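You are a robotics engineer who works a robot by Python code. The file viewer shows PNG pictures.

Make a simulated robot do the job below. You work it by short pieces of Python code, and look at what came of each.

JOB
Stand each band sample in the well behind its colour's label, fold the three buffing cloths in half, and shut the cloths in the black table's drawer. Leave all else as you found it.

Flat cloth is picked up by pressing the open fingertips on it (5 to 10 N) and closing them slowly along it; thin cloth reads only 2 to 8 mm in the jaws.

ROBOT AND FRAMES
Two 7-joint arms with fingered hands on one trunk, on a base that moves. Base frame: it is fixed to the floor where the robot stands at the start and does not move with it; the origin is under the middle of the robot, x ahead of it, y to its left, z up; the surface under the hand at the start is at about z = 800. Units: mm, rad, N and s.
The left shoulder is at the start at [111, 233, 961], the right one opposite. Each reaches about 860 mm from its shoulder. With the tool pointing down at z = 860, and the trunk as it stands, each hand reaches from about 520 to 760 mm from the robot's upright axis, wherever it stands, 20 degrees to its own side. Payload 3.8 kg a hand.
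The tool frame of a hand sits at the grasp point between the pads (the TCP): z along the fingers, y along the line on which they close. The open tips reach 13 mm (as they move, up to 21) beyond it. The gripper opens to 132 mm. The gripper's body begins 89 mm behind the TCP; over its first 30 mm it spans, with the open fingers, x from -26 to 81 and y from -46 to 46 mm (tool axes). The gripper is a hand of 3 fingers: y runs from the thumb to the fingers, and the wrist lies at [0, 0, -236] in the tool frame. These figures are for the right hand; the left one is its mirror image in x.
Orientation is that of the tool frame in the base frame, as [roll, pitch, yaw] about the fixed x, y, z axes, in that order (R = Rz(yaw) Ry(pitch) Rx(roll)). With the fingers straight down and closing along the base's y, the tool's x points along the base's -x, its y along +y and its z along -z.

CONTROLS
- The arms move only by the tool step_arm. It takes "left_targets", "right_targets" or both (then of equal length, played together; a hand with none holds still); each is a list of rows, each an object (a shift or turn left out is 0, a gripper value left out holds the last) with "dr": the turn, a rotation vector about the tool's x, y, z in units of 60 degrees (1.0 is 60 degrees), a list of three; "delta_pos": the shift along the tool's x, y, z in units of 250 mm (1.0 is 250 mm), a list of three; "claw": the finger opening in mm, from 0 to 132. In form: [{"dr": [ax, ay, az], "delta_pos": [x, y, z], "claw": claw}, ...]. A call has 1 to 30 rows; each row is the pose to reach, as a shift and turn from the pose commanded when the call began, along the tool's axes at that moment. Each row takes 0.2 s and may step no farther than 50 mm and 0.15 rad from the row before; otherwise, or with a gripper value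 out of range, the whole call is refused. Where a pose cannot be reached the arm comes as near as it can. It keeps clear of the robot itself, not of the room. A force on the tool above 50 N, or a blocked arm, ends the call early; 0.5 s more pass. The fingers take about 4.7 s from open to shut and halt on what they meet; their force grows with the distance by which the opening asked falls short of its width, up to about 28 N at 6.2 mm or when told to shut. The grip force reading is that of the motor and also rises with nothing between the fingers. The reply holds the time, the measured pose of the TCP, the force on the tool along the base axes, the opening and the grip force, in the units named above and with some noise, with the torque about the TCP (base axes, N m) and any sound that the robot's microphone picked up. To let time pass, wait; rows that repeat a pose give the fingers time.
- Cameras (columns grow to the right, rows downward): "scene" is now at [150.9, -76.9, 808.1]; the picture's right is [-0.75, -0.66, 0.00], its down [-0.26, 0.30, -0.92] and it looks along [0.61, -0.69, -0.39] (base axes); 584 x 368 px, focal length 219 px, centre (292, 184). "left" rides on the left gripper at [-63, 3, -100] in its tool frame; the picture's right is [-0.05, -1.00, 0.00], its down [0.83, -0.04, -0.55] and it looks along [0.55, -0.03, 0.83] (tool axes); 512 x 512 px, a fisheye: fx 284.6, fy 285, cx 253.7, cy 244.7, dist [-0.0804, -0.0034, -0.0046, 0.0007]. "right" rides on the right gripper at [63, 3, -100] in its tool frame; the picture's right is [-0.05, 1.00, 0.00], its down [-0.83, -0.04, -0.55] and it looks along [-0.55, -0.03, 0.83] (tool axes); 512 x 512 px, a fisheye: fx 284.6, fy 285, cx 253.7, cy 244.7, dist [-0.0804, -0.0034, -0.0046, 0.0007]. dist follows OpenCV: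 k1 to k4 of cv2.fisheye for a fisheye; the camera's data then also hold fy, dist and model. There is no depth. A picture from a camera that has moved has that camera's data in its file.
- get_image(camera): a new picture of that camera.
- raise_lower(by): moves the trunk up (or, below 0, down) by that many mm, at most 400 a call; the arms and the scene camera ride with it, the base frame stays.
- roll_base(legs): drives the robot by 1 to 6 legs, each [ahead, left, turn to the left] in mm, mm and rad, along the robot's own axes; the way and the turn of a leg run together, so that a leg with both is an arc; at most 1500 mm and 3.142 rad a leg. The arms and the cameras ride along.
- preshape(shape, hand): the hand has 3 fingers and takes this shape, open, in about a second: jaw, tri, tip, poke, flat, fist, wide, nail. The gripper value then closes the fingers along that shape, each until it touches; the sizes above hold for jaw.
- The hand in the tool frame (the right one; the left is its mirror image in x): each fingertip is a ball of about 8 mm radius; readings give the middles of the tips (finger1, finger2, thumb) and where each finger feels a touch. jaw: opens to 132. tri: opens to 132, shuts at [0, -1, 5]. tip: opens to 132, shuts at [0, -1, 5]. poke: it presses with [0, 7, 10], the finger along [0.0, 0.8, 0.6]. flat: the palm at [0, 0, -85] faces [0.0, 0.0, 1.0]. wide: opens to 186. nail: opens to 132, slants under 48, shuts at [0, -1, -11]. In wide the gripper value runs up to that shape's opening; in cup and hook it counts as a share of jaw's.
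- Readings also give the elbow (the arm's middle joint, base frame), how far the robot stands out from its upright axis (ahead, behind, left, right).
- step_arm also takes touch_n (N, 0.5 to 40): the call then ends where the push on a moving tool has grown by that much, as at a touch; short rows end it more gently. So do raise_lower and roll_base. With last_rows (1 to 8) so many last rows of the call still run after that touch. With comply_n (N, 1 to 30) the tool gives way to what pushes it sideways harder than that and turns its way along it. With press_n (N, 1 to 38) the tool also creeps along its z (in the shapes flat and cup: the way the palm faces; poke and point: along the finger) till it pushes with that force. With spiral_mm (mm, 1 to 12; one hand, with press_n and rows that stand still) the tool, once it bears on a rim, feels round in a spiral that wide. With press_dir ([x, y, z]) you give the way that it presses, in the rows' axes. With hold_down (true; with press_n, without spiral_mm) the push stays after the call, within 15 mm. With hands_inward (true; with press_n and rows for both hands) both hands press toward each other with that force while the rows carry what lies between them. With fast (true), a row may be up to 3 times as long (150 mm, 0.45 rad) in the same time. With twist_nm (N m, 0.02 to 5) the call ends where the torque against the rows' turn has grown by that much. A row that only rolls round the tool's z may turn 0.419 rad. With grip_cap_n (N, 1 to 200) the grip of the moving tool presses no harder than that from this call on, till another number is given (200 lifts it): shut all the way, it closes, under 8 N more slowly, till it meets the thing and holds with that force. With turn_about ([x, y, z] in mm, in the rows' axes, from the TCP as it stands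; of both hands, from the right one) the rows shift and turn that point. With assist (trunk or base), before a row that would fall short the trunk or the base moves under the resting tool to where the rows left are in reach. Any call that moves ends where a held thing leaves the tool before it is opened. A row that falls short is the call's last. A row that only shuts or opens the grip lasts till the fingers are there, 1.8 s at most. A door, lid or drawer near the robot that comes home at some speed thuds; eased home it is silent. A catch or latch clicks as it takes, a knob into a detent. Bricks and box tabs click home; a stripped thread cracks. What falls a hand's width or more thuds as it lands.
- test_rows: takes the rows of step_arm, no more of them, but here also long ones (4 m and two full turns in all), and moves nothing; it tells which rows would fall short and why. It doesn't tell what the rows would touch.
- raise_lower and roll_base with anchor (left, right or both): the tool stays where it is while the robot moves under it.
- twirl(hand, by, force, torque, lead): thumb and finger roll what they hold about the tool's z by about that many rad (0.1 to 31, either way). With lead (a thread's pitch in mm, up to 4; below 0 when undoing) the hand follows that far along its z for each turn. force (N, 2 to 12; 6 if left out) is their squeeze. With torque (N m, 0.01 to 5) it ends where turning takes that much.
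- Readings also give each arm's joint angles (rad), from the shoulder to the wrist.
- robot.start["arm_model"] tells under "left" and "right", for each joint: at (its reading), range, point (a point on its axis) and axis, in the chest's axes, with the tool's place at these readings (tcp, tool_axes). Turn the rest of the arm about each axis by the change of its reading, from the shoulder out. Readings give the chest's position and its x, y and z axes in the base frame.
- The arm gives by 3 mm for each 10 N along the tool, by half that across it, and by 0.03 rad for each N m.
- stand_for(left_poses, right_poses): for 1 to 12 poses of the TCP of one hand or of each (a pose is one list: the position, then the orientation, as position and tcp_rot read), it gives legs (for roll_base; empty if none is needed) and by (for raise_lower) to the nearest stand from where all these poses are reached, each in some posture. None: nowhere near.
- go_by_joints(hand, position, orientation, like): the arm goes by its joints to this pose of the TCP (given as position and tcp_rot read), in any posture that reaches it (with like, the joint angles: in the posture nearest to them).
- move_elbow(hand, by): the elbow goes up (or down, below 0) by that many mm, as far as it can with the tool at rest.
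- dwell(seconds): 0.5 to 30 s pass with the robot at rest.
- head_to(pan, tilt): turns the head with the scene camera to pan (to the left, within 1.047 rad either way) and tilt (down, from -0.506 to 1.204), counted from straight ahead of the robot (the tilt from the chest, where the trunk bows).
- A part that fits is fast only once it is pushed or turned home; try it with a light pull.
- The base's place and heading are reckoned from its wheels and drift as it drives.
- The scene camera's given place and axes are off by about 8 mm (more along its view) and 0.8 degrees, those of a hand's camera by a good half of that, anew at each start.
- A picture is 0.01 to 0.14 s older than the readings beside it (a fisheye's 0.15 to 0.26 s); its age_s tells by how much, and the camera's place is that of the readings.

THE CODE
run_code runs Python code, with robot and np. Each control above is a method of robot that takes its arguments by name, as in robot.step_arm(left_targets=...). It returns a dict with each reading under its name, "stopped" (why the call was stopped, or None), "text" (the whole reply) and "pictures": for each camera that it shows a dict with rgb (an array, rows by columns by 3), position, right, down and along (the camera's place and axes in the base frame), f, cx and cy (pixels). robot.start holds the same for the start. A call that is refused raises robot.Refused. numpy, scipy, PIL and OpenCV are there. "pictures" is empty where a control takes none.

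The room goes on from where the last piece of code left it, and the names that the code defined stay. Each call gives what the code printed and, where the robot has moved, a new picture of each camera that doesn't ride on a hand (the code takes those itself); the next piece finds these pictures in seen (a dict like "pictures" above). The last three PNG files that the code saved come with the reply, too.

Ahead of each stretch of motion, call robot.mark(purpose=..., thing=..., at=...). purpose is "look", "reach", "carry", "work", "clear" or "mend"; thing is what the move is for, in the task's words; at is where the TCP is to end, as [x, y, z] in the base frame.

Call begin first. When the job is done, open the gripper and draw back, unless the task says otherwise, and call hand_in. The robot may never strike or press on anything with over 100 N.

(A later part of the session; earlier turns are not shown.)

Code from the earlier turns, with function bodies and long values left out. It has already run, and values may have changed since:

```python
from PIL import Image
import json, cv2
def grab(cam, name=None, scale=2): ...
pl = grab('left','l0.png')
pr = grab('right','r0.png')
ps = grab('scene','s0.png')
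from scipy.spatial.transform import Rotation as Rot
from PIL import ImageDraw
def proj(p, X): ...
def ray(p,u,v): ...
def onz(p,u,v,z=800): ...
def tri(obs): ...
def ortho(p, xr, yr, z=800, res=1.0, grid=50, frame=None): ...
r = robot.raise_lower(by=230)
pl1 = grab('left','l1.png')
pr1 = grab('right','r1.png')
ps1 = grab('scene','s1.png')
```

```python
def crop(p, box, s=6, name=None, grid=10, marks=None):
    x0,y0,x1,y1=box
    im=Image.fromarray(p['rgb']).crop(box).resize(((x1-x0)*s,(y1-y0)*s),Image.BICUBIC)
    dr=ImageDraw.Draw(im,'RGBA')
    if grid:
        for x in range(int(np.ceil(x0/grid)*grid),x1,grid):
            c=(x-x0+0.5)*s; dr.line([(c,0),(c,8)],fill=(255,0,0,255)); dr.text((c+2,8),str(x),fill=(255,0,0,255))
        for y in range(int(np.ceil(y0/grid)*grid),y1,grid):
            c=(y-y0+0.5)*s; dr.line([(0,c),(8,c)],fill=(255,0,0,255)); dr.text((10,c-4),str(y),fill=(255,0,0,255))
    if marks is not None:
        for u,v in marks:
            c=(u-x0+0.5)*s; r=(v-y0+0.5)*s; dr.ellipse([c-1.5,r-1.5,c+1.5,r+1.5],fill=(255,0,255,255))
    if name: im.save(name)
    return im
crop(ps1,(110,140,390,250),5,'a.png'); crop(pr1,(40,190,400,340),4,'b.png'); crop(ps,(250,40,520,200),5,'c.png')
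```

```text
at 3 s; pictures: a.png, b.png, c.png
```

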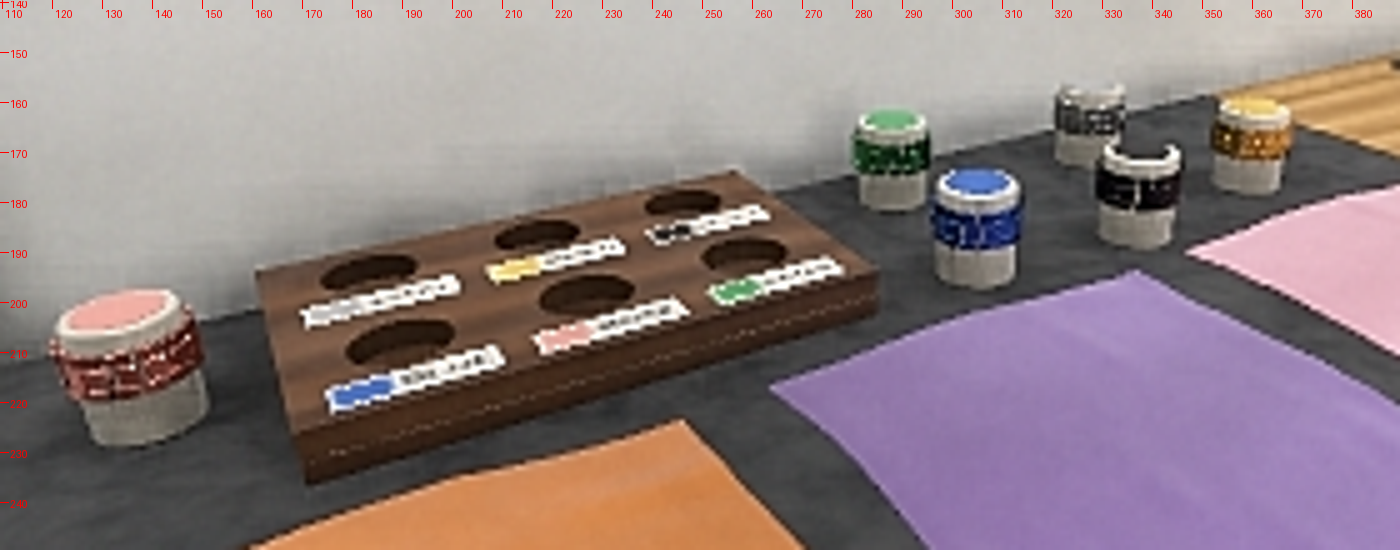

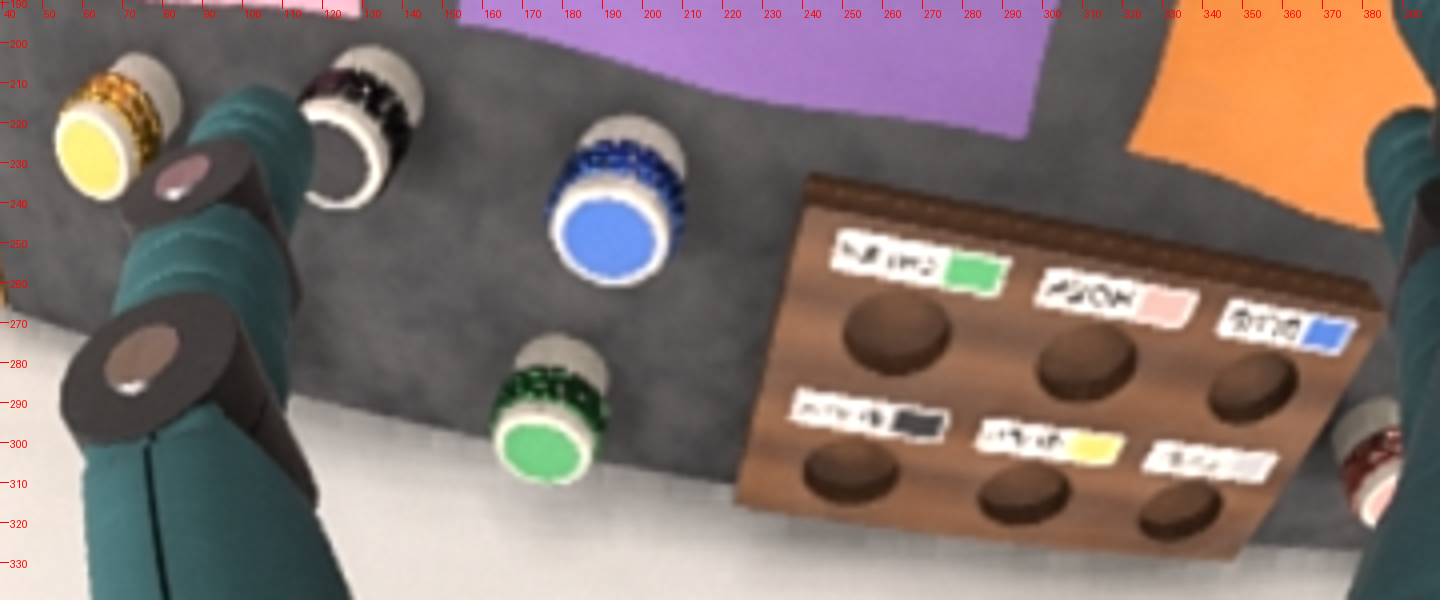

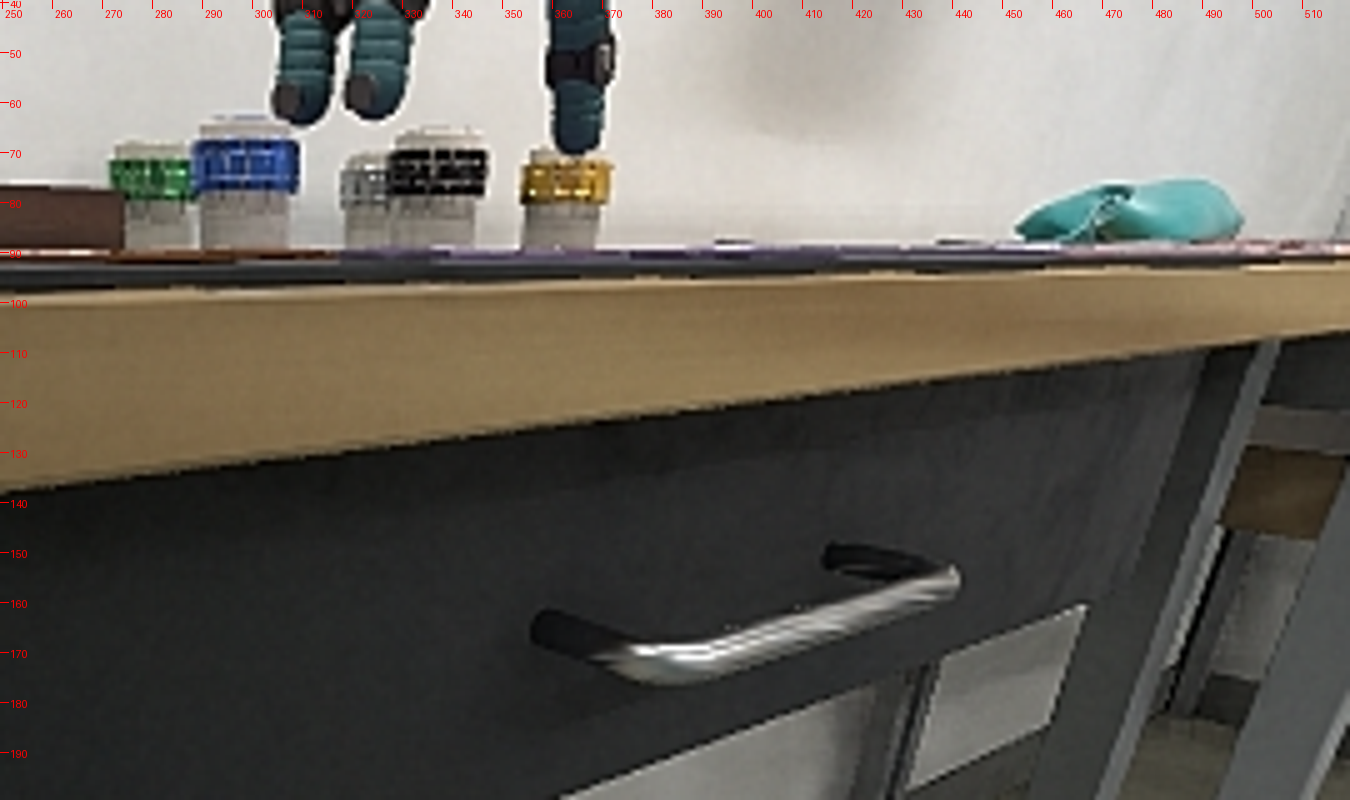

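```python
from scipy.optimize import least_squares
def refine_corner(p,u,v,w=7):
    rgb=p['rgb'].astype(np.float32)
    g=cv2.GaussianBlur(rgb.max(2),(0,0),0.7)
    c=np.array([[[u,v]]],np.float32)
    cv2.cornerSubPix(g,c,(w//2+1,w//2+1),(-1,-1),(cv2.TERM_CRITERIA_EPS+cv2.TERM_CRITERIA_MAX_ITER,50,0.01))
    c=c[0,0]
    return c if np.hypot(c[0]-u,c[1]-v)<2 else np.array([u,v])
def blob(p,u,v,tol=28,rad=25):
    rgb=cv2.GaussianBlur(p['rgb'],(0,0),0.6).astype(float); c=rgb[int(round(v)),int(round(u))]
    m=(np.linalg.norm(rgb-c,axis=2)<tol)
    yy,xx=np.mgrid[:m.shape[0],:m.shape[1]]; m&=np.hypot(xx-u,yy-v)<rad
    n,lab=cv2.connectedComponents(m.astype(np.uint8),connectivity=4); mm=lab==lab[int(round(v)),int(round(u))]
    return np.array([xx[mm].mean(),yy[mm].mean()]), mm.sum()
PIC={'l0':('left',pl),'l1':('left',pl1),'r0':('right',pr),'r1':('right',pr1),'s0':('scene',ps),'s1':('scene',ps1)}
raw={'l0':{'oFL':(505,627)},
 'l1':{'oFL':(510,384),'oFR':(757,472),'oBR':(887,215),'oBL':(646,63),'uFL':(794,483),'uBL':(920,238),'uBR':(1019,354),'uFR':(921,540),'pFL':(936,543)},
 'r0':{'uFL':(924,147),'uBL':(671,688),'oFR':(986,197),'oBR':(744,686)},
 'r1':{'oFL':(941,271),'oFR':(755,149),'oBR':(644,455),'uFL':(701,130),'uFR':(379,54),'uBR':(309,392),'uBL':(593,448),'pFL':(321,59),'pBL':(260,388),'pBR':(68,359)},
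 's1':{'oBL':(238,526),'oBR':(493,448),'oFR':(651,657),'uBL':(527,435),'uBR':(674,389),'uFR':(872,496),'uFL':(696,613),'pBL':(694,381),'pBR':(790,351),'pFR':(986,414),'pFL':(892,478)}}
OBS=[]
for k,d in raw.items():
    for n,(u,v) in d.items():
        c=refine_corner(PIC[k][1],u/2-.5,v/2-.5); OBS.append((k,n,c[0],c[1]))
def cc(box0,s,x,y): return (box0[0]+x/s-.5, box0[1]+y/s-.5)
A=lambda x,y: cc((110,140),5,x,y); B=lambda x,y: cc((40,190),4,x,y); C=lambda x,y: cc((250,40),5,x,y); H=lambda x,y:(x/2-.5,y/2-.5)
more=[('s1','Trose',A(119,310)),('s1','Tgreen',A(891,120)),('s1','Tblue',A(978,181)),('s1','Tgold',A(1254,106)),('s1','Tblack',A(1140,151)),('s1','Tsilver',A(1090,87)),
('s1','Wblue',A(400,342)),('s1','Wrose',A(586,295)),('s1','Wgreen',A(744,255)),('s1','Wsilver',A(369,273)),('s1','Wgold',A(536,235)),('s1','Wblack',A(682,202)),
('r1','Tgreen',B(544,451)),('r1','Tblue',B(610,236)),('r1','Tgold',B(92,155)),('r1','Tblack',B(330,160)),
('r1','Wgreen',B(897,333)),('r1','Wrose',B(1087,362)),('r1','Wblue',B(1253,387)),('r1','Wblack',B(851,471)),('r1','Wgold',B(1024,494)),('r1','Wsilver',B(1180,511)),
('l1','Wblue',H(844,70)),('l1','Wrose',H(918,133)),('l1','Wgreen',H(971,191)),('r0','Wgreen',H(559,801)),('r0','Tblue',H(336,791)),
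('s0','Tblue',C(245,119)),('s0','Tblack',C(437,129)),('s0','Tgreen',C(152,143)),('s0','Trose',H(166,108)),
('r0','Tsilver',H(107,765)),
('s0','hL',C(655,672)),('s0','hR',C(950,578)),('s1','hL',H(742,671)),('s1','hR',H(833,599))]
for k,n,(u,v) in more: OBS.append((k,n,u,v))
def corr(p,x):
    q=dict(p); Rm=np.stack([p['right'],p['down'],p['along']],1)
    U,_,Vt=np.linalg.svd(Rm); Rm=U@Vt
    q['position']=p['position']+Rm@x[:3]; R2=Rm@Rot.from_rotvec(x[3:6]).as_matrix()
    q['right'],q['down'],q['along']=R2.T
    return q
def bundle(OBS,PIC,extra=None):
    names=sorted({o[1] for o in OBS}); cams=['left','right','scene']; pk=sorted({o[0] for o in OBS})
    X0=[]
    for n in names:
        ob=[(PIC[k][1],u,v) for k,m,u,v in OBS if m==n]
        X0.append(tri(ob)[0] if len(ob)>1 else onz(*ob[0]))
    x0=np.concatenate([np.zeros(18),np.zeros(6*len(pk)),[800,822,852],np.ravel(X0)])
    def un(x):
        return x[:18].reshape(3,6),x[18:18+6*len(pk)].reshape(-1,6),x[18+6*len(pk):21+6*len(pk)],x[21+6*len(pk):].reshape(-1,3)
    def f(x):
        c,e,zz,X=un(x); r=[]
        Q={k:corr(PIC[k][1],c[cams.index(PIC[k][0])]+e[i]) for i,k in enumerate(pk)}
        for k,n,u,v in OBS: r+=list((proj(Q[k],X[names.index(n)])-(u,v))/(0.6 if n[0]!='h' else 2))
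        r+=list((c[:2,:3]/3).ravel())+list((c[:2,3:]/0.006).ravel())+list(c[2,:3]/7)+list(c[2,3:]/0.01)
        r+=list((e[:,:3]/1.5).ravel())+list((e[:,3:]/0.003).ravel())
        for i,n in enumerate(names):
            if n[0] in 'oup': r.append((X[i,2]-zz[0])/0.5)
            if n[0]=='W': r.append((X[i,2]-zz[1])/0.2)
            if n[0]=='T': r.append((X[i,2]-zz[2])/0.3)
        r.append((zz[0]-802)/5)
        return np.array(r)
    s=least_squares(f,x0,loss='soft_l1',x_scale='jac'); c,e,zz,X=un(s.x)
    Q={k:corr(PIC[k][1],c[cams.index(PIC[k][0])]+e[i]) for i,k in enumerate(pk)}
    for k,n,u,v in OBS:
        d=proj(Q[k],X[names.index(n)])-(u,v)
        if np.hypot(*d)>1.0: print('res',k,n,d)
    print('cam',c); print('z',zz)
    return dict(zip(cams,c)),dict(zip(names,X)),Q,zz
CAL,PT,Q,zz=bundle(OBS,PIC)
for n,x in PT.items(): print(n,x.round(1))
```

```text
res l1 uFR [-1.847  0.072]
cam [[-2.335 -0.019  4.85  -0.004 -0.008  0.002]
 [-0.229  5.581 -2.127 -0.006  0.004  0.001]
 [ 5.332 -2.272 25.04  -0.004  0.002 -0.   ]]
z [800.02  822.959 852.575]
Tblack [ 478.1 -628.4  852.6]
Tblue [ 516.2 -525.8  852.6]
Tgold [ 465.8 -749.5  852.6]
Tgreen [ 622.6 -575.7  852.5]
Trose [ 688.9 -183.9  852.6]
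Tsilver [ 566.4 -715.9  852.6]
Wblack [ 668.7 -448.8  823. ]
Wblue [ 632.4 -267.1  823. ]
Wgold [ 690.6 -369.1  823. ]
Wgreen [ 588.5 -426.2  822.9]
Wrose [ 610.1 -346.6  823. ]
Wsilver [ 712.4 -289.7  823. ]
hL [ 241.2 -345.7  709.6]
hR [ 203.  -457.7  715.4]
oBL [ 585.9 -121.5  800. ]
oBR [ 521.4 -331.9  800.2]
oFL [336.  -43.5 800. ]
oFR [ 272.  -255.2  800.2]
pBL [ 444.9 -628.7  800. ]
pBR [ 379.5 -844.6  800.1]
pFL [ 194.1 -550.5  799.9]
pFR [ 128.1 -774.2  800. ]
uBL [ 514.3 -374.7  799.8]
uBR [ 451.5 -586.8  800.1]
uFL [ 265.5 -297.5  799.8]
uFR [ 201.4 -509.3  800.1]
at 3 s; pictures: none, as the robot has not moved
```

```python
TH=np.radians(-15.4); T0=np.array([329.,-22.,0])
def Rz(a): return Rot.from_euler('z',a).as_matrix()
def t2b(P): return np.asarray(P,float)@Rz(TH).T+T0
def b2t(P): return (np.asarray(P,float)-T0)@Rz(TH)
ortho(Q['r1'],(-80,520),(-880,80),res=0.75,frame=t2b).save('a.png'); ortho(Q['s1'],(-80,520),(-880,80),res=0.75,frame=t2b).save('b.png')
for n,x in PT.items(): print(n,b2t(x).round(1))
def onu(p,u,v,U):
    d=ray(p,u,v)@Rz(TH); o=b2t(p['position']); t=(U-o[0])/d[0]; return o+t*d
for U in (0,10,20):
    print(U,[onu(Q['s0'],*H(*q),U).round() for q in [(220,586),(104,334),(934,323),(720,333),(838,303),(600,196),(600,265)]])
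print('robot',b2t([0,0,0]))
ortho(Q['l1'],(-80,520),(-880,80),res=0.75,frame=t2b).save('c.png')
```

```text
Tblack [ 304.8 -545.1  852.6]
Tblue [ 314.3 -436.   852.6]
Tgold [ 325.1 -665.   852.6]
Tgreen [ 430.1 -455.8  852.5]
Trose [390.  -60.5 852.6]
Tsilver [ 413.1 -606.   852.6]
Wblack [ 440.9 -321.2  823. ]
Wblue [ 357.6 -155.8  823. ]
Wgold [ 440.8 -238.6  823. ]
Wgreen [ 357.5 -320.8  822.9]
Wrose [ 357.2 -238.3  823. ]
Wsilver [ 440.7 -156.3  823. ]
hL [   1.3 -335.4  709.6]
hR [  -5.8 -453.6  715.4]
oBL [274.1 -27.7 800. ]
oBR [ 267.8 -247.7  800.2]
oFL [ 12.4 -18.9 800. ]
oFR [   7.  -240.   800.2]
pBL [ 272.8 -554.2  800. ]
pBR [ 267.1 -779.7  800.1]
pFL [  10.3 -545.4  799.9]
pFR [   6.1 -778.5  800. ]
uBL [ 272.4 -290.8  799.8]
uBR [ 268.1 -512.   800.1]
uFL [  11.9 -282.5  799.8]
uFR [   6.4 -503.7  800.1]
0 [array([  0., -79., 687.]), array([  0., -79., 767.]), array([   0., -583.,  683.]), array([   0., -294.,  727.]), array([   0., -406.,  727.]), array([   0., -217.,  794.]), array([   0., -218.,  769.])]
10 [array([ 10., -76., 679.]), array([ 10., -76., 765.]), array([  10., -616.,  675.]), array([  10., -307.,  722.]), array([  10., -427.,  722.]), array([  10., -224.,  794.]), array([  10., -225.,  767.])]
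20 [array([ 20., -73., 671.]), array([ 20., -73., 763.]), array([  20., -649.,  666.]), array([  20., -319.,  717.]), array([  20., -448.,  716.]), array([  20., -231.,  793.]), array([  20., -232.,  765.])]
robot [-323.03   -66.158    0.   ]
at 3 s; pictures: a.png, b.png, c.png
```

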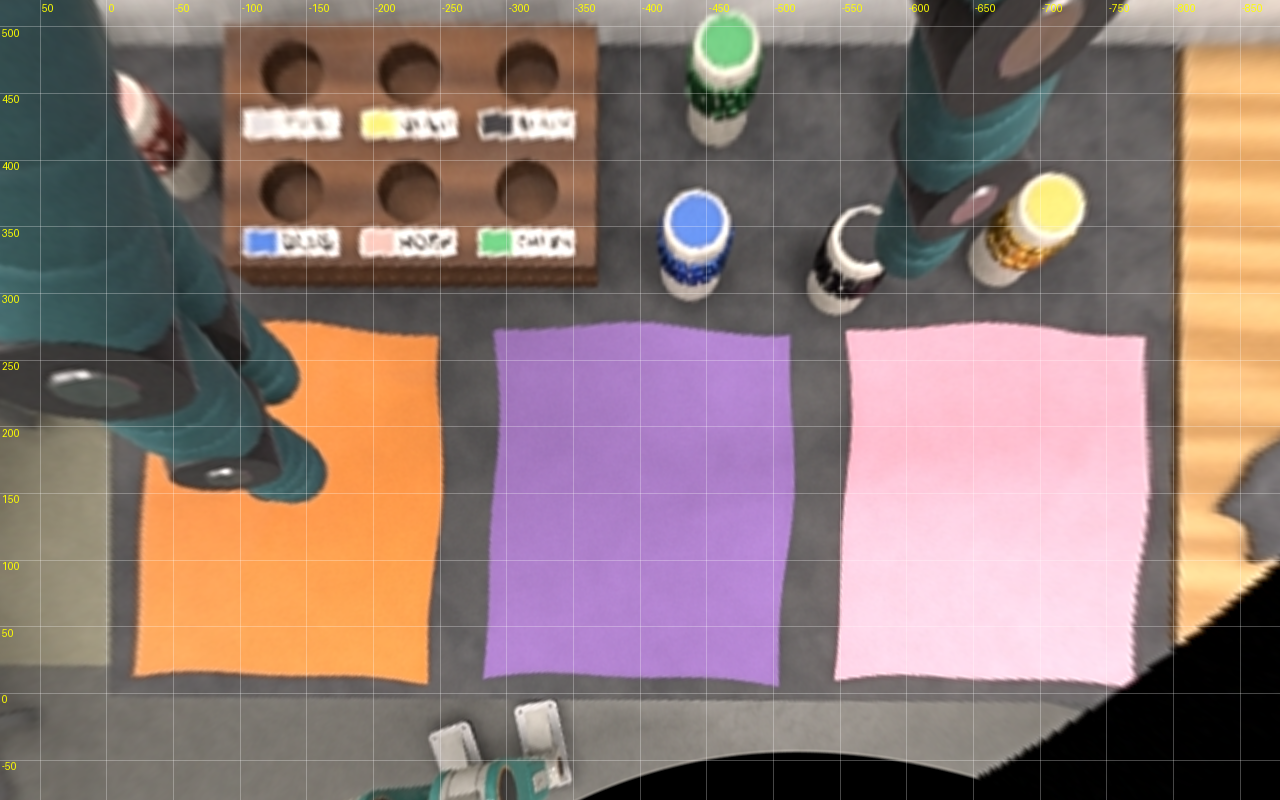

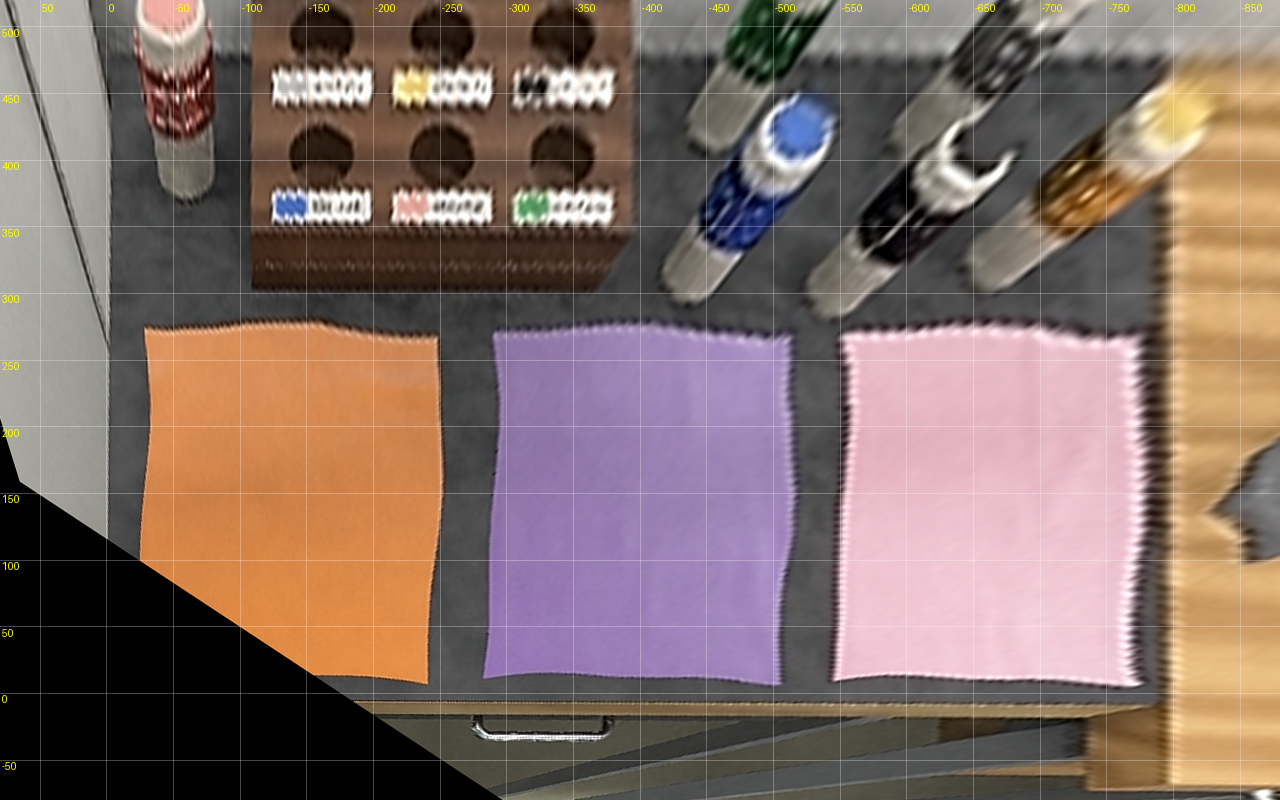

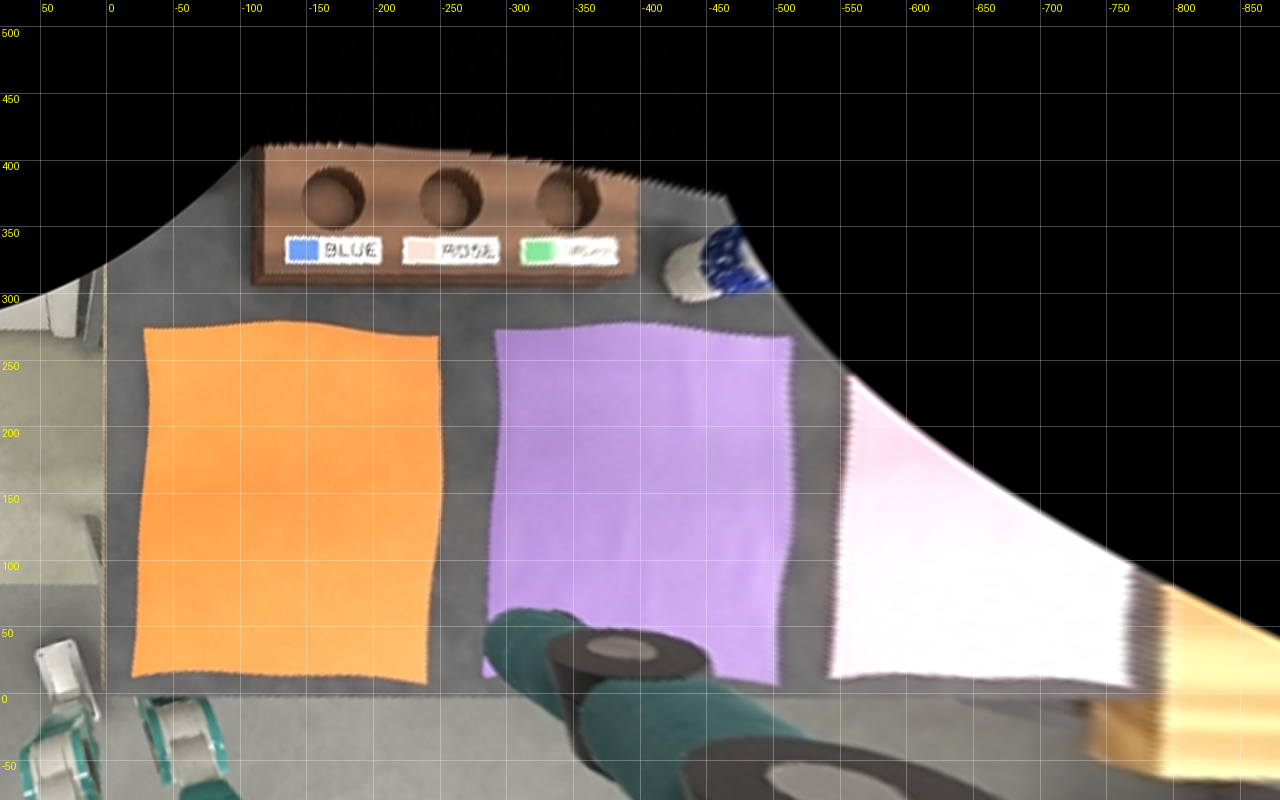

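```python
ST={'r':r}
def R_of(e): return Rot.from_euler('xyz',e).as_matrix()
def e_of(R): return Rot.from_matrix(R).as_euler('xyz')
def cur(h): s=ST['r']; return np.array(s[h+'_position'],float), R_of(s[h+'_tcp_rot'])
def Rgrip(h,pitch,yaw=0):
    # camera toward the robot, fingers pitched ahead; table frame -> base frame
    f=np.radians(pitch); z=np.array([np.sin(f),0,-np.cos(f)]); y=np.array([0,1. if h=='right' else -1.,0])
    return Rz(TH+np.radians(yaw))@np.stack([np.cross(y,z),y,z],1)
def pose6(P,R): return [float(a) for a in P]+[float(a) for a in e_of(R)]
S={n[1:]:b2t(x) for n,x in PT.items() if n[0]=='T'}; W={n[1:]:b2t(x) for n,x in PT.items() if n[0]=='W'}
rp=[pose6(t2b([*S[n][:2],840]),Rgrip('right',20)) for n in ('silver','gold','green','black','blue')]+[pose6(t2b([*W[n][:2],850]),Rgrip('right',20)) for n in ('silver','gold','green','black','blue')]
lp=[pose6(t2b([*S['rose'][:2],840]),Rgrip('left',20)),pose6(t2b([*W['rose'][:2],850]),Rgrip('left',20))]
a=robot.stand_for(left_poses=lp,right_poses=rp); print(a['text'] if a else a)
AM=robot.start['arm_model']
def fk(h,q):
    m=AM[h]; R=np.eye(3); t=np.zeros(3); pts=[]
    for i in range(7):
        p=np.array(m['point'][i]); pts.append(R@p+t)
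        Ri=Rot.from_rotvec(np.array(m['axis'][i])/np.linalg.norm(m['axis'][i])*(q[i]-m['at'][i])).as_matrix()
        t=R@(p-Ri@p)+t; R=R@Ri
    return R@np.array(m['tcp'])+t, R@np.array(m['tool_axes']).T, np.array(pts)
for h in ('left','right'):
    P,R,pts=fk(h,r[h+'_joint angles']); Cx=np.array(r['chest axes']).T
    print(Cx@P+r['chest position'], r[h+'_position']); print(pts@Cx.T+r['chest position']); print(Cx@R, R_of(r[h+'_tcp_rot']))
for nm,q in [('foot',(440,330)),('foot2',(525,410))]: print(nm,onz(Q['l1'],*H(*q),30))
```

```text
legs: [[75.0, -225.0, 0.0], [0.0, 0.0, 0.262]]
by: -200.0
[ 439.887  -43.45  1080.918] [439.5, -43.3, 1080.8]
[[   6.577  173.502 1177.575]
 [  29.343  234.525 1200.218]
 [ 123.314  243.685 1221.389]
 [ 344.782  235.478 1273.482]
 [ 394.415  150.913 1291.487]
 [ 440.516  -44.416 1317.3  ]
 [ 440.346  -44.195 1262.305]]
[[-1.    -0.002 -0.003]
 [-0.002  1.     0.004]
 [ 0.003  0.004 -1.   ]] [[-1.    -0.004 -0.004]
 [-0.004  1.     0.004]
 [ 0.004  0.004 -1.   ]]
[ 355.411 -439.656 1071.561] [355.8, -439.3, 1071.7]
[[   6.611 -174.298 1177.505]
 [   1.176 -243.08  1179.052]
 [  13.29  -327.745 1224.137]
 [  70.835 -521.157 1329.445]
 [ 169.965 -511.092 1331.673]
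 [ 357.456 -438.553 1307.905]
 [ 356.922 -438.872 1252.864]]
[[-1.     0.001 -0.009]
 [ 0.001  1.    -0.005]
 [ 0.009 -0.005 -1.   ]] [[-1.     0.002 -0.007]
 [ 0.002  1.    -0.004]
 [ 0.007 -0.004 -1.   ]]
foot [121.864  99.51   30.   ]
foot2 [-60.527 -91.268  30.   ]
at 3 s; pictures: scene
```

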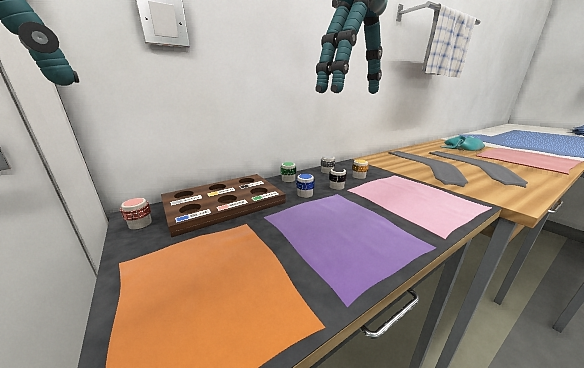

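```python
def chest_for(bu,bv,head,cz):
    s=(1180.4-cz)/(1180.4-953.2); x=-15+77*s; pit=np.radians(8.2+27.3*s)
    Rb=Rz(TH+head); return t2b([bu,bv,0])+Rb@np.array([x,0,cz]), Rb@Rot.from_euler('y',pit).as_matrix()
def ik(h,P,R,chest,q0,n=1):
    cp,cR=chest; Pc=cR.T@(P-cp); Rc=cR.T@R; rg=np.array(AM[h]['range']); q0=np.clip(q0,rg[:,0]+.051,rg[:,1]-.051)
    def f(q):
        p,Rr,_=fk(h,q); return np.concatenate([p-Pc,300*Rot.from_matrix(Rr@Rc.T).as_rotvec(),1.0*(q-q0)])
    s=least_squares(f,q0,bounds=(rg[:,0]+.05,rg[:,1]-.05))
    _,_,pts=fk(h,s.x)
    return s.x,np.linalg.norm(s.fun[:6]),b2t(cR@pts[3]+cp)
for bu,bv,cz in [(-225,-190,1100),(-240,-190,1080)]:
    ch=chest_for(bu,bv,0,cz); print(bu,bv,cz)
    for h,L in (('right',[S['blue'],S['black'],S['gold'],S['green'],S['silver'],W['silver'],W['black'],W['blue'],W['green'],S['rose'],W['rose']]),('left',[S['rose'],W['rose']])):
        for X in L:
            q,e,el=ik(h,t2b([X[0],X[1],840]),Rgrip(h,20),ch,np.array(r[h+'_joint angles'])); print(h,X.round(),q.round(2),round(e,1),el.round())
```

```text
-225 -190 1100
right [ 314. -436.  853.] [-1.1   2.52  1.2   1.8  -1.68  0.87  2.63] 14.2 [  28. -634. 1197.]
right [ 305. -545.  853.] [-0.76  2.49  0.62  1.74 -1.34  0.57  2.29] 0.0 [   4. -634. 1244.]
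right [ 325. -665.  853.] [-0.92  2.38  0.66  1.41 -0.99  0.63  1.7 ] 0.0 [ -13. -666. 1215.]
right [ 430. -456.  853.] [-1.1   2.52  1.17  1.55 -1.5   0.73  2.33] 79.9 [  28. -634. 1196.]
right [ 413. -606.  853.] [-1.1   2.52  0.97  1.25 -1.11  0.71  1.83] 30.1 [  26. -638. 1191.]
right [ 441. -156.  823.] [-1.1   2.52  1.36  1.91 -1.76  0.69  2.79] 253.7 [  28. -632. 1201.]
right [ 441. -321.  823.] [-1.1   2.52  1.27  1.75 -1.66  0.73  2.59] 151.1 [  28. -633. 1199.]
right [ 358. -156.  823.] [-1.1   2.52  1.38  2.04 -1.8   0.76  2.91] 215.9 [  28. -632. 1202.]
right [ 357. -321.  823.] [-1.1   2.52  1.29  1.88 -1.73  0.82  2.74] 104.0 [  28. -633. 1199.]
right [390. -61. 853.] [-1.1   2.52  1.41  2.05 -1.81  0.69  2.93] 299.5 [  28. -631. 1203.]
right [ 357. -238.  823.] [-1.1   2.52  1.34  1.97 -1.78  0.8   2.84] 157.6 [  28. -632. 1201.]
left [390. -61. 853.] [ 1.33  0.65 -0.72  1.5  -2.29  1.65  2.44] 0.0 [114. 153. 987.]
left [ 357. -238.  823.] [ 1.52  0.28 -0.87  1.29 -2.37  1.68  2.67] 0.0 [ 136.   18. 1000.]
-240 -190 1080
right [ 314. -436.  853.] [-1.1   2.52  1.31  1.74 -1.65  0.96  2.58] 6.5 [  24. -632. 1169.]
right [ 305. -545.  853.] [-0.68  2.47  0.63  1.71 -1.29  0.64  2.24] 0.0 [  -8. -636. 1227.]
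right [ 325. -665.  853.] [-0.83  2.37  0.67  1.39 -0.98  0.69  1.69] 0.0 [ -22. -665. 1199.]
right [ 430. -456.  853.] [-1.1   2.52  1.26  1.5  -1.5   0.81  2.29] 73.6 [  24. -633. 1168.]
right [ 413. -606.  853.] [-1.1   2.52  1.08  1.17 -1.14  0.8   1.81] 24.1 [  23. -636. 1164.]
right [ 441. -156.  823.] [-1.1   2.52  1.43  1.88 -1.76  0.73  2.76] 247.8 [  24. -631. 1173.]
right [ 441. -321.  823.] [-1.1   2.52  1.36  1.7  -1.65  0.79  2.55] 145.0 [  24. -632. 1171.]
right [ 358. -156.  823.] [-1.1   2.52  1.46  2.   -1.79  0.81  2.88] 209.5 [  24. -631. 1173.]
right [ 357. -321.  823.] [-1.1   2.52  1.38  1.84 -1.72  0.89  2.7 ] 97.2 [  24. -632. 1171.]
right [390. -61. 853.] [-1.1   2.52  1.48  2.02 -1.81  0.73  2.91] 293.5 [  24. -631. 1174.]
right [ 357. -238.  823.] [-1.1   2.52  1.42  1.93 -1.76  0.85  2.8 ] 151.0 [  24. -631. 1173.]
left [390. -61. 853.] [ 1.43  0.69 -0.74  1.47 -2.23  1.65  2.44] 0.0 [114. 152. 986.]
left [ 357. -238.  823.] [ 1.62  0.31 -0.88  1.27 -2.31  1.68  2.67] 0.0 [135.  17. 998.]
at 3 s; pictures: none, as the robot has not moved
```

```python
QN=np.array([1.3,0.8,-0.8,1.4,-2.0,1.4,2.0])
for bu,bv,cz,pit in [(-225,-190,1100,20),(-240,-190,1080,25)]:
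    ch=chest_for(bu,bv,0,cz); print(bu,bv,cz)
    for h,L in (('right',[S['blue'],S['black'],S['gold'],S['green'],S['silver'],W['silver'],W['black'],W['blue'],W['green'],S['rose'],W['rose']]),('left',[S['rose'],W['rose']])):
        for X in L:
            q,e,el=ik(h,t2b([X[0],X[1],840]),Rgrip(h,pit),ch,QN); print(h,X.round(),q.round(2),round(e,1),el.round())
```

```text
-225 -190 1100
right [ 314. -436.  853.] [ 1.12  1.08 -0.69  1.91 -2.09  1.56  2.5 ] 0.0 [  39. -658. 1012.]
right [ 305. -545.  853.] [ 0.96  1.35 -0.6   1.87 -1.93  1.35  2.28] 0.0 [ -24. -713. 1051.]
right [ 325. -665.  853.] [ 0.89  1.45 -0.57  1.56 -1.75  1.21  1.9 ] 0.0 [ -48. -727. 1072.]
right [ 430. -456.  853.] [ 1.33  0.91 -0.76  1.35 -2.08  1.44  2.18] 0.0 [  91. -602. 1024.]
right [ 413. -606.  853.] [ 1.19  1.14 -0.67  1.26 -1.93  1.34  1.88] 0.0 [  40. -666. 1039.]
right [ 441. -156.  823.] [ 1.69  0.22 -0.94  0.8  -2.24  1.43  2.43] 0.0 [ 144. -363. 1048.]
right [ 441. -321.  823.] [ 1.47  0.64 -0.86  1.23 -2.19  1.49  2.35] 0.0 [ 133. -512. 1023.]
right [ 358. -156.  823.] [ 1.53  0.35 -0.93  1.34 -2.3   1.65  2.7 ] 0.0 [ 140. -417. 1009.]
right [ 357. -321.  823.] [ 1.33  0.75 -0.81  1.67 -2.2   1.63  2.57] 0.0 [ 107. -559.  999.]
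right [390. -61. 853.] [ 1.76  0.01 -0.97  0.7  -2.27  1.45  2.57] 0.0 [ 123. -295. 1054.]
right [ 357. -238.  823.] [ 1.43  0.55 -0.88  1.54 -2.26  1.66  2.66] 0.0 [ 130. -492.  999.]
left [390. -61. 853.] [ 1.39  0.71 -0.83  1.51 -2.2   1.58  2.49] 0.0 [ 118.  163. 1008.]
left [ 357. -238.  823.] [ 1.55  0.31 -0.94  1.3  -2.3   1.64  2.71] 0.0 [ 141.   23. 1012.]
-240 -190 1080
right [ 314. -436.  853.] [ 1.14  1.1  -0.63  1.96 -2.14  1.55  2.51] 0.0 [  28. -661.  991.]
right [ 305. -545.  853.] [ 0.96  1.38 -0.53  1.92 -1.97  1.32  2.31] 0.0 [ -39. -717. 1034.]
right [ 325. -665.  853.] [ 0.89  1.51 -0.52  1.61 -1.76  1.14  1.93] 0.0 [ -66. -732. 1062.]
right [ 430. -456.  853.] [ 1.35  0.95 -0.73  1.42 -2.13  1.42  2.21] 0.0 [  79. -610. 1005.]
right [ 413. -606.  853.] [ 1.2   1.19 -0.62  1.33 -1.95  1.29  1.91] 0.0 [  24. -674. 1021.]
right [ 441. -156.  823.] [ 1.72  0.27 -0.94  0.91 -2.31  1.43  2.49] 0.0 [ 138. -375. 1027.]
right [ 441. -321.  823.] [ 1.51  0.67 -0.83  1.3  -2.25  1.48  2.38] 0.0 [ 123. -519. 1003.]
right [ 358. -156.  823.] [ 1.58  0.37 -0.91  1.4  -2.37  1.66  2.72] 0.0 [ 133. -420.  990.]
right [ 357. -321.  823.] [ 1.37  0.77 -0.78  1.72 -2.27  1.64  2.59] 0.0 [  98. -563.  979.]
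right [390. -61. 853.] [ 1.79  0.06 -0.97  0.82 -2.34  1.46  2.63] 0.0 [ 120. -306. 1033.]
right [ 357. -238.  823.] [ 1.47  0.58 -0.85  1.6  -2.33  1.67  2.67] 0.0 [ 122. -495.  980.]
left [390. -61. 853.] [ 1.42  0.74 -0.8   1.57 -2.27  1.58  2.51] 0.0 [108. 167. 988.]
left [ 357. -238.  823.] [ 1.6   0.33 -0.92  1.36 -2.38  1.65  2.73] 0.0 [134.  27. 993.]
at 3 s; pictures: none, as the robot has not moved
```

```python
def leg_to(u,v,head=0.):
    x,y,th=ST['r']['robot x, y, heading']; P=t2b([u,v,0]); d=(Rz(th).T@(P-[x,y,0]))[:2]; dt=TH+head-th
    if abs(dt)<1e-4: a=d
    else:
        V=np.array([[np.sin(dt)/dt,-(1-np.cos(dt))/dt],[(1-np.cos(dt))/dt,np.sin(dt)/dt]]); a=np.linalg.solve(V,d)
    return [float(a[0]),float(a[1]),float(dt)]
def brief(r,hands=('left','right')):
    print('t',r['time'],'stopped:',r['stopped'])
    for h in hands:
        print(' ',h,'T',b2t(r[h+'_position']).round(1),'rot',np.round(r[h+'_tcp_rot'],3),'F',r[h+'_contact_force'],'M',r[h+'_moment'],'w',r[h+'_grip_width'],'gf',r[h+'_grasp_force'],'q',np.round(r[h+'_joint angles'],2),'el',b2t(r[h+'_elbow']).round())
    known=('time','left_','right_','trunk travel','robot x','stands out','chest','head pan')
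    for l in r['text'].split('\n'):
        if not l.startswith(known): print('  >>',l)
def do(r,hands=('left','right'),quiet=False):
    ST['r']=r
    if not quiet or r['stopped']: brief(r,hands)
    return r
robot.mark(purpose="reach", thing="the band samples", at=[float(a) for a in t2b([120,-630,985])])
lg=leg_to(-240,-190); print(lg)
do(robot.roll_base(legs=[lg]),quiet=True)
do(robot.raise_lower(by=-90),quiet=True)
r=do(robot.head_to(pan=-0.25,tilt=0.5))
print(r['robot x, y, heading'],r['chest position'],r['chest axes'],r['stands out'])
def snap(cam,key=None,name=None,scale=2):
    g=robot.get_image(camera=cam); p=g['pictures'][cam]
    if cam!='scene': p['tcp']=cur(cam)
    if key: PIC[key]=(cam,p)
    if name: Image.fromarray(p['rgb']).resize((p['rgb'].shape[1]*scale,p['rgb'].shape[0]*scale),Image.LANCZOS).save(name)
    return corr(p,CAL[cam])
qr=snap('right','r2','a.png'); ql=snap('left','l2','b.png'); qs=snap('scene','s2','c.png')
```

```text
[64.20995690957564, -137.26255995440079, -0.26678070480712673]
t 8.7 stopped: None
  left T [ 197.3 -234.1  993.2] rot [3.14  0.001 2.88 ] F [0.3, 0.0, 0.1] M [0.0, 0.05, -0.01] w 131.8 gf 0.2 q [ 2.1   0.58 -1.07  1.63 -1.41  1.82 -0.02] el [ 160.   52. 1152.]
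  right T [ 114.2 -630.4  983.6] rot [-3.136 -0.002  2.875] F [0.1, -0.1, -0.1] M [0.02, 0.02, 0.0] w 131.8 gf 0.0 q [ 0.23  1.62  0.67  2.02 -1.34  1.96  2.14] el [-129. -754. 1101.]
[45.5, -141.6, -0.268] [80.3, -153.1, 1088.6] [[0.8727, -0.2371, -0.4269], [0.2622, 0.965, 0.0], [0.4119, -0.1119, 0.9043]] [520.0, 280.0, 320.0, 630.0]
at 9 s; pictures: scene, a.png, b.png, c.png
```

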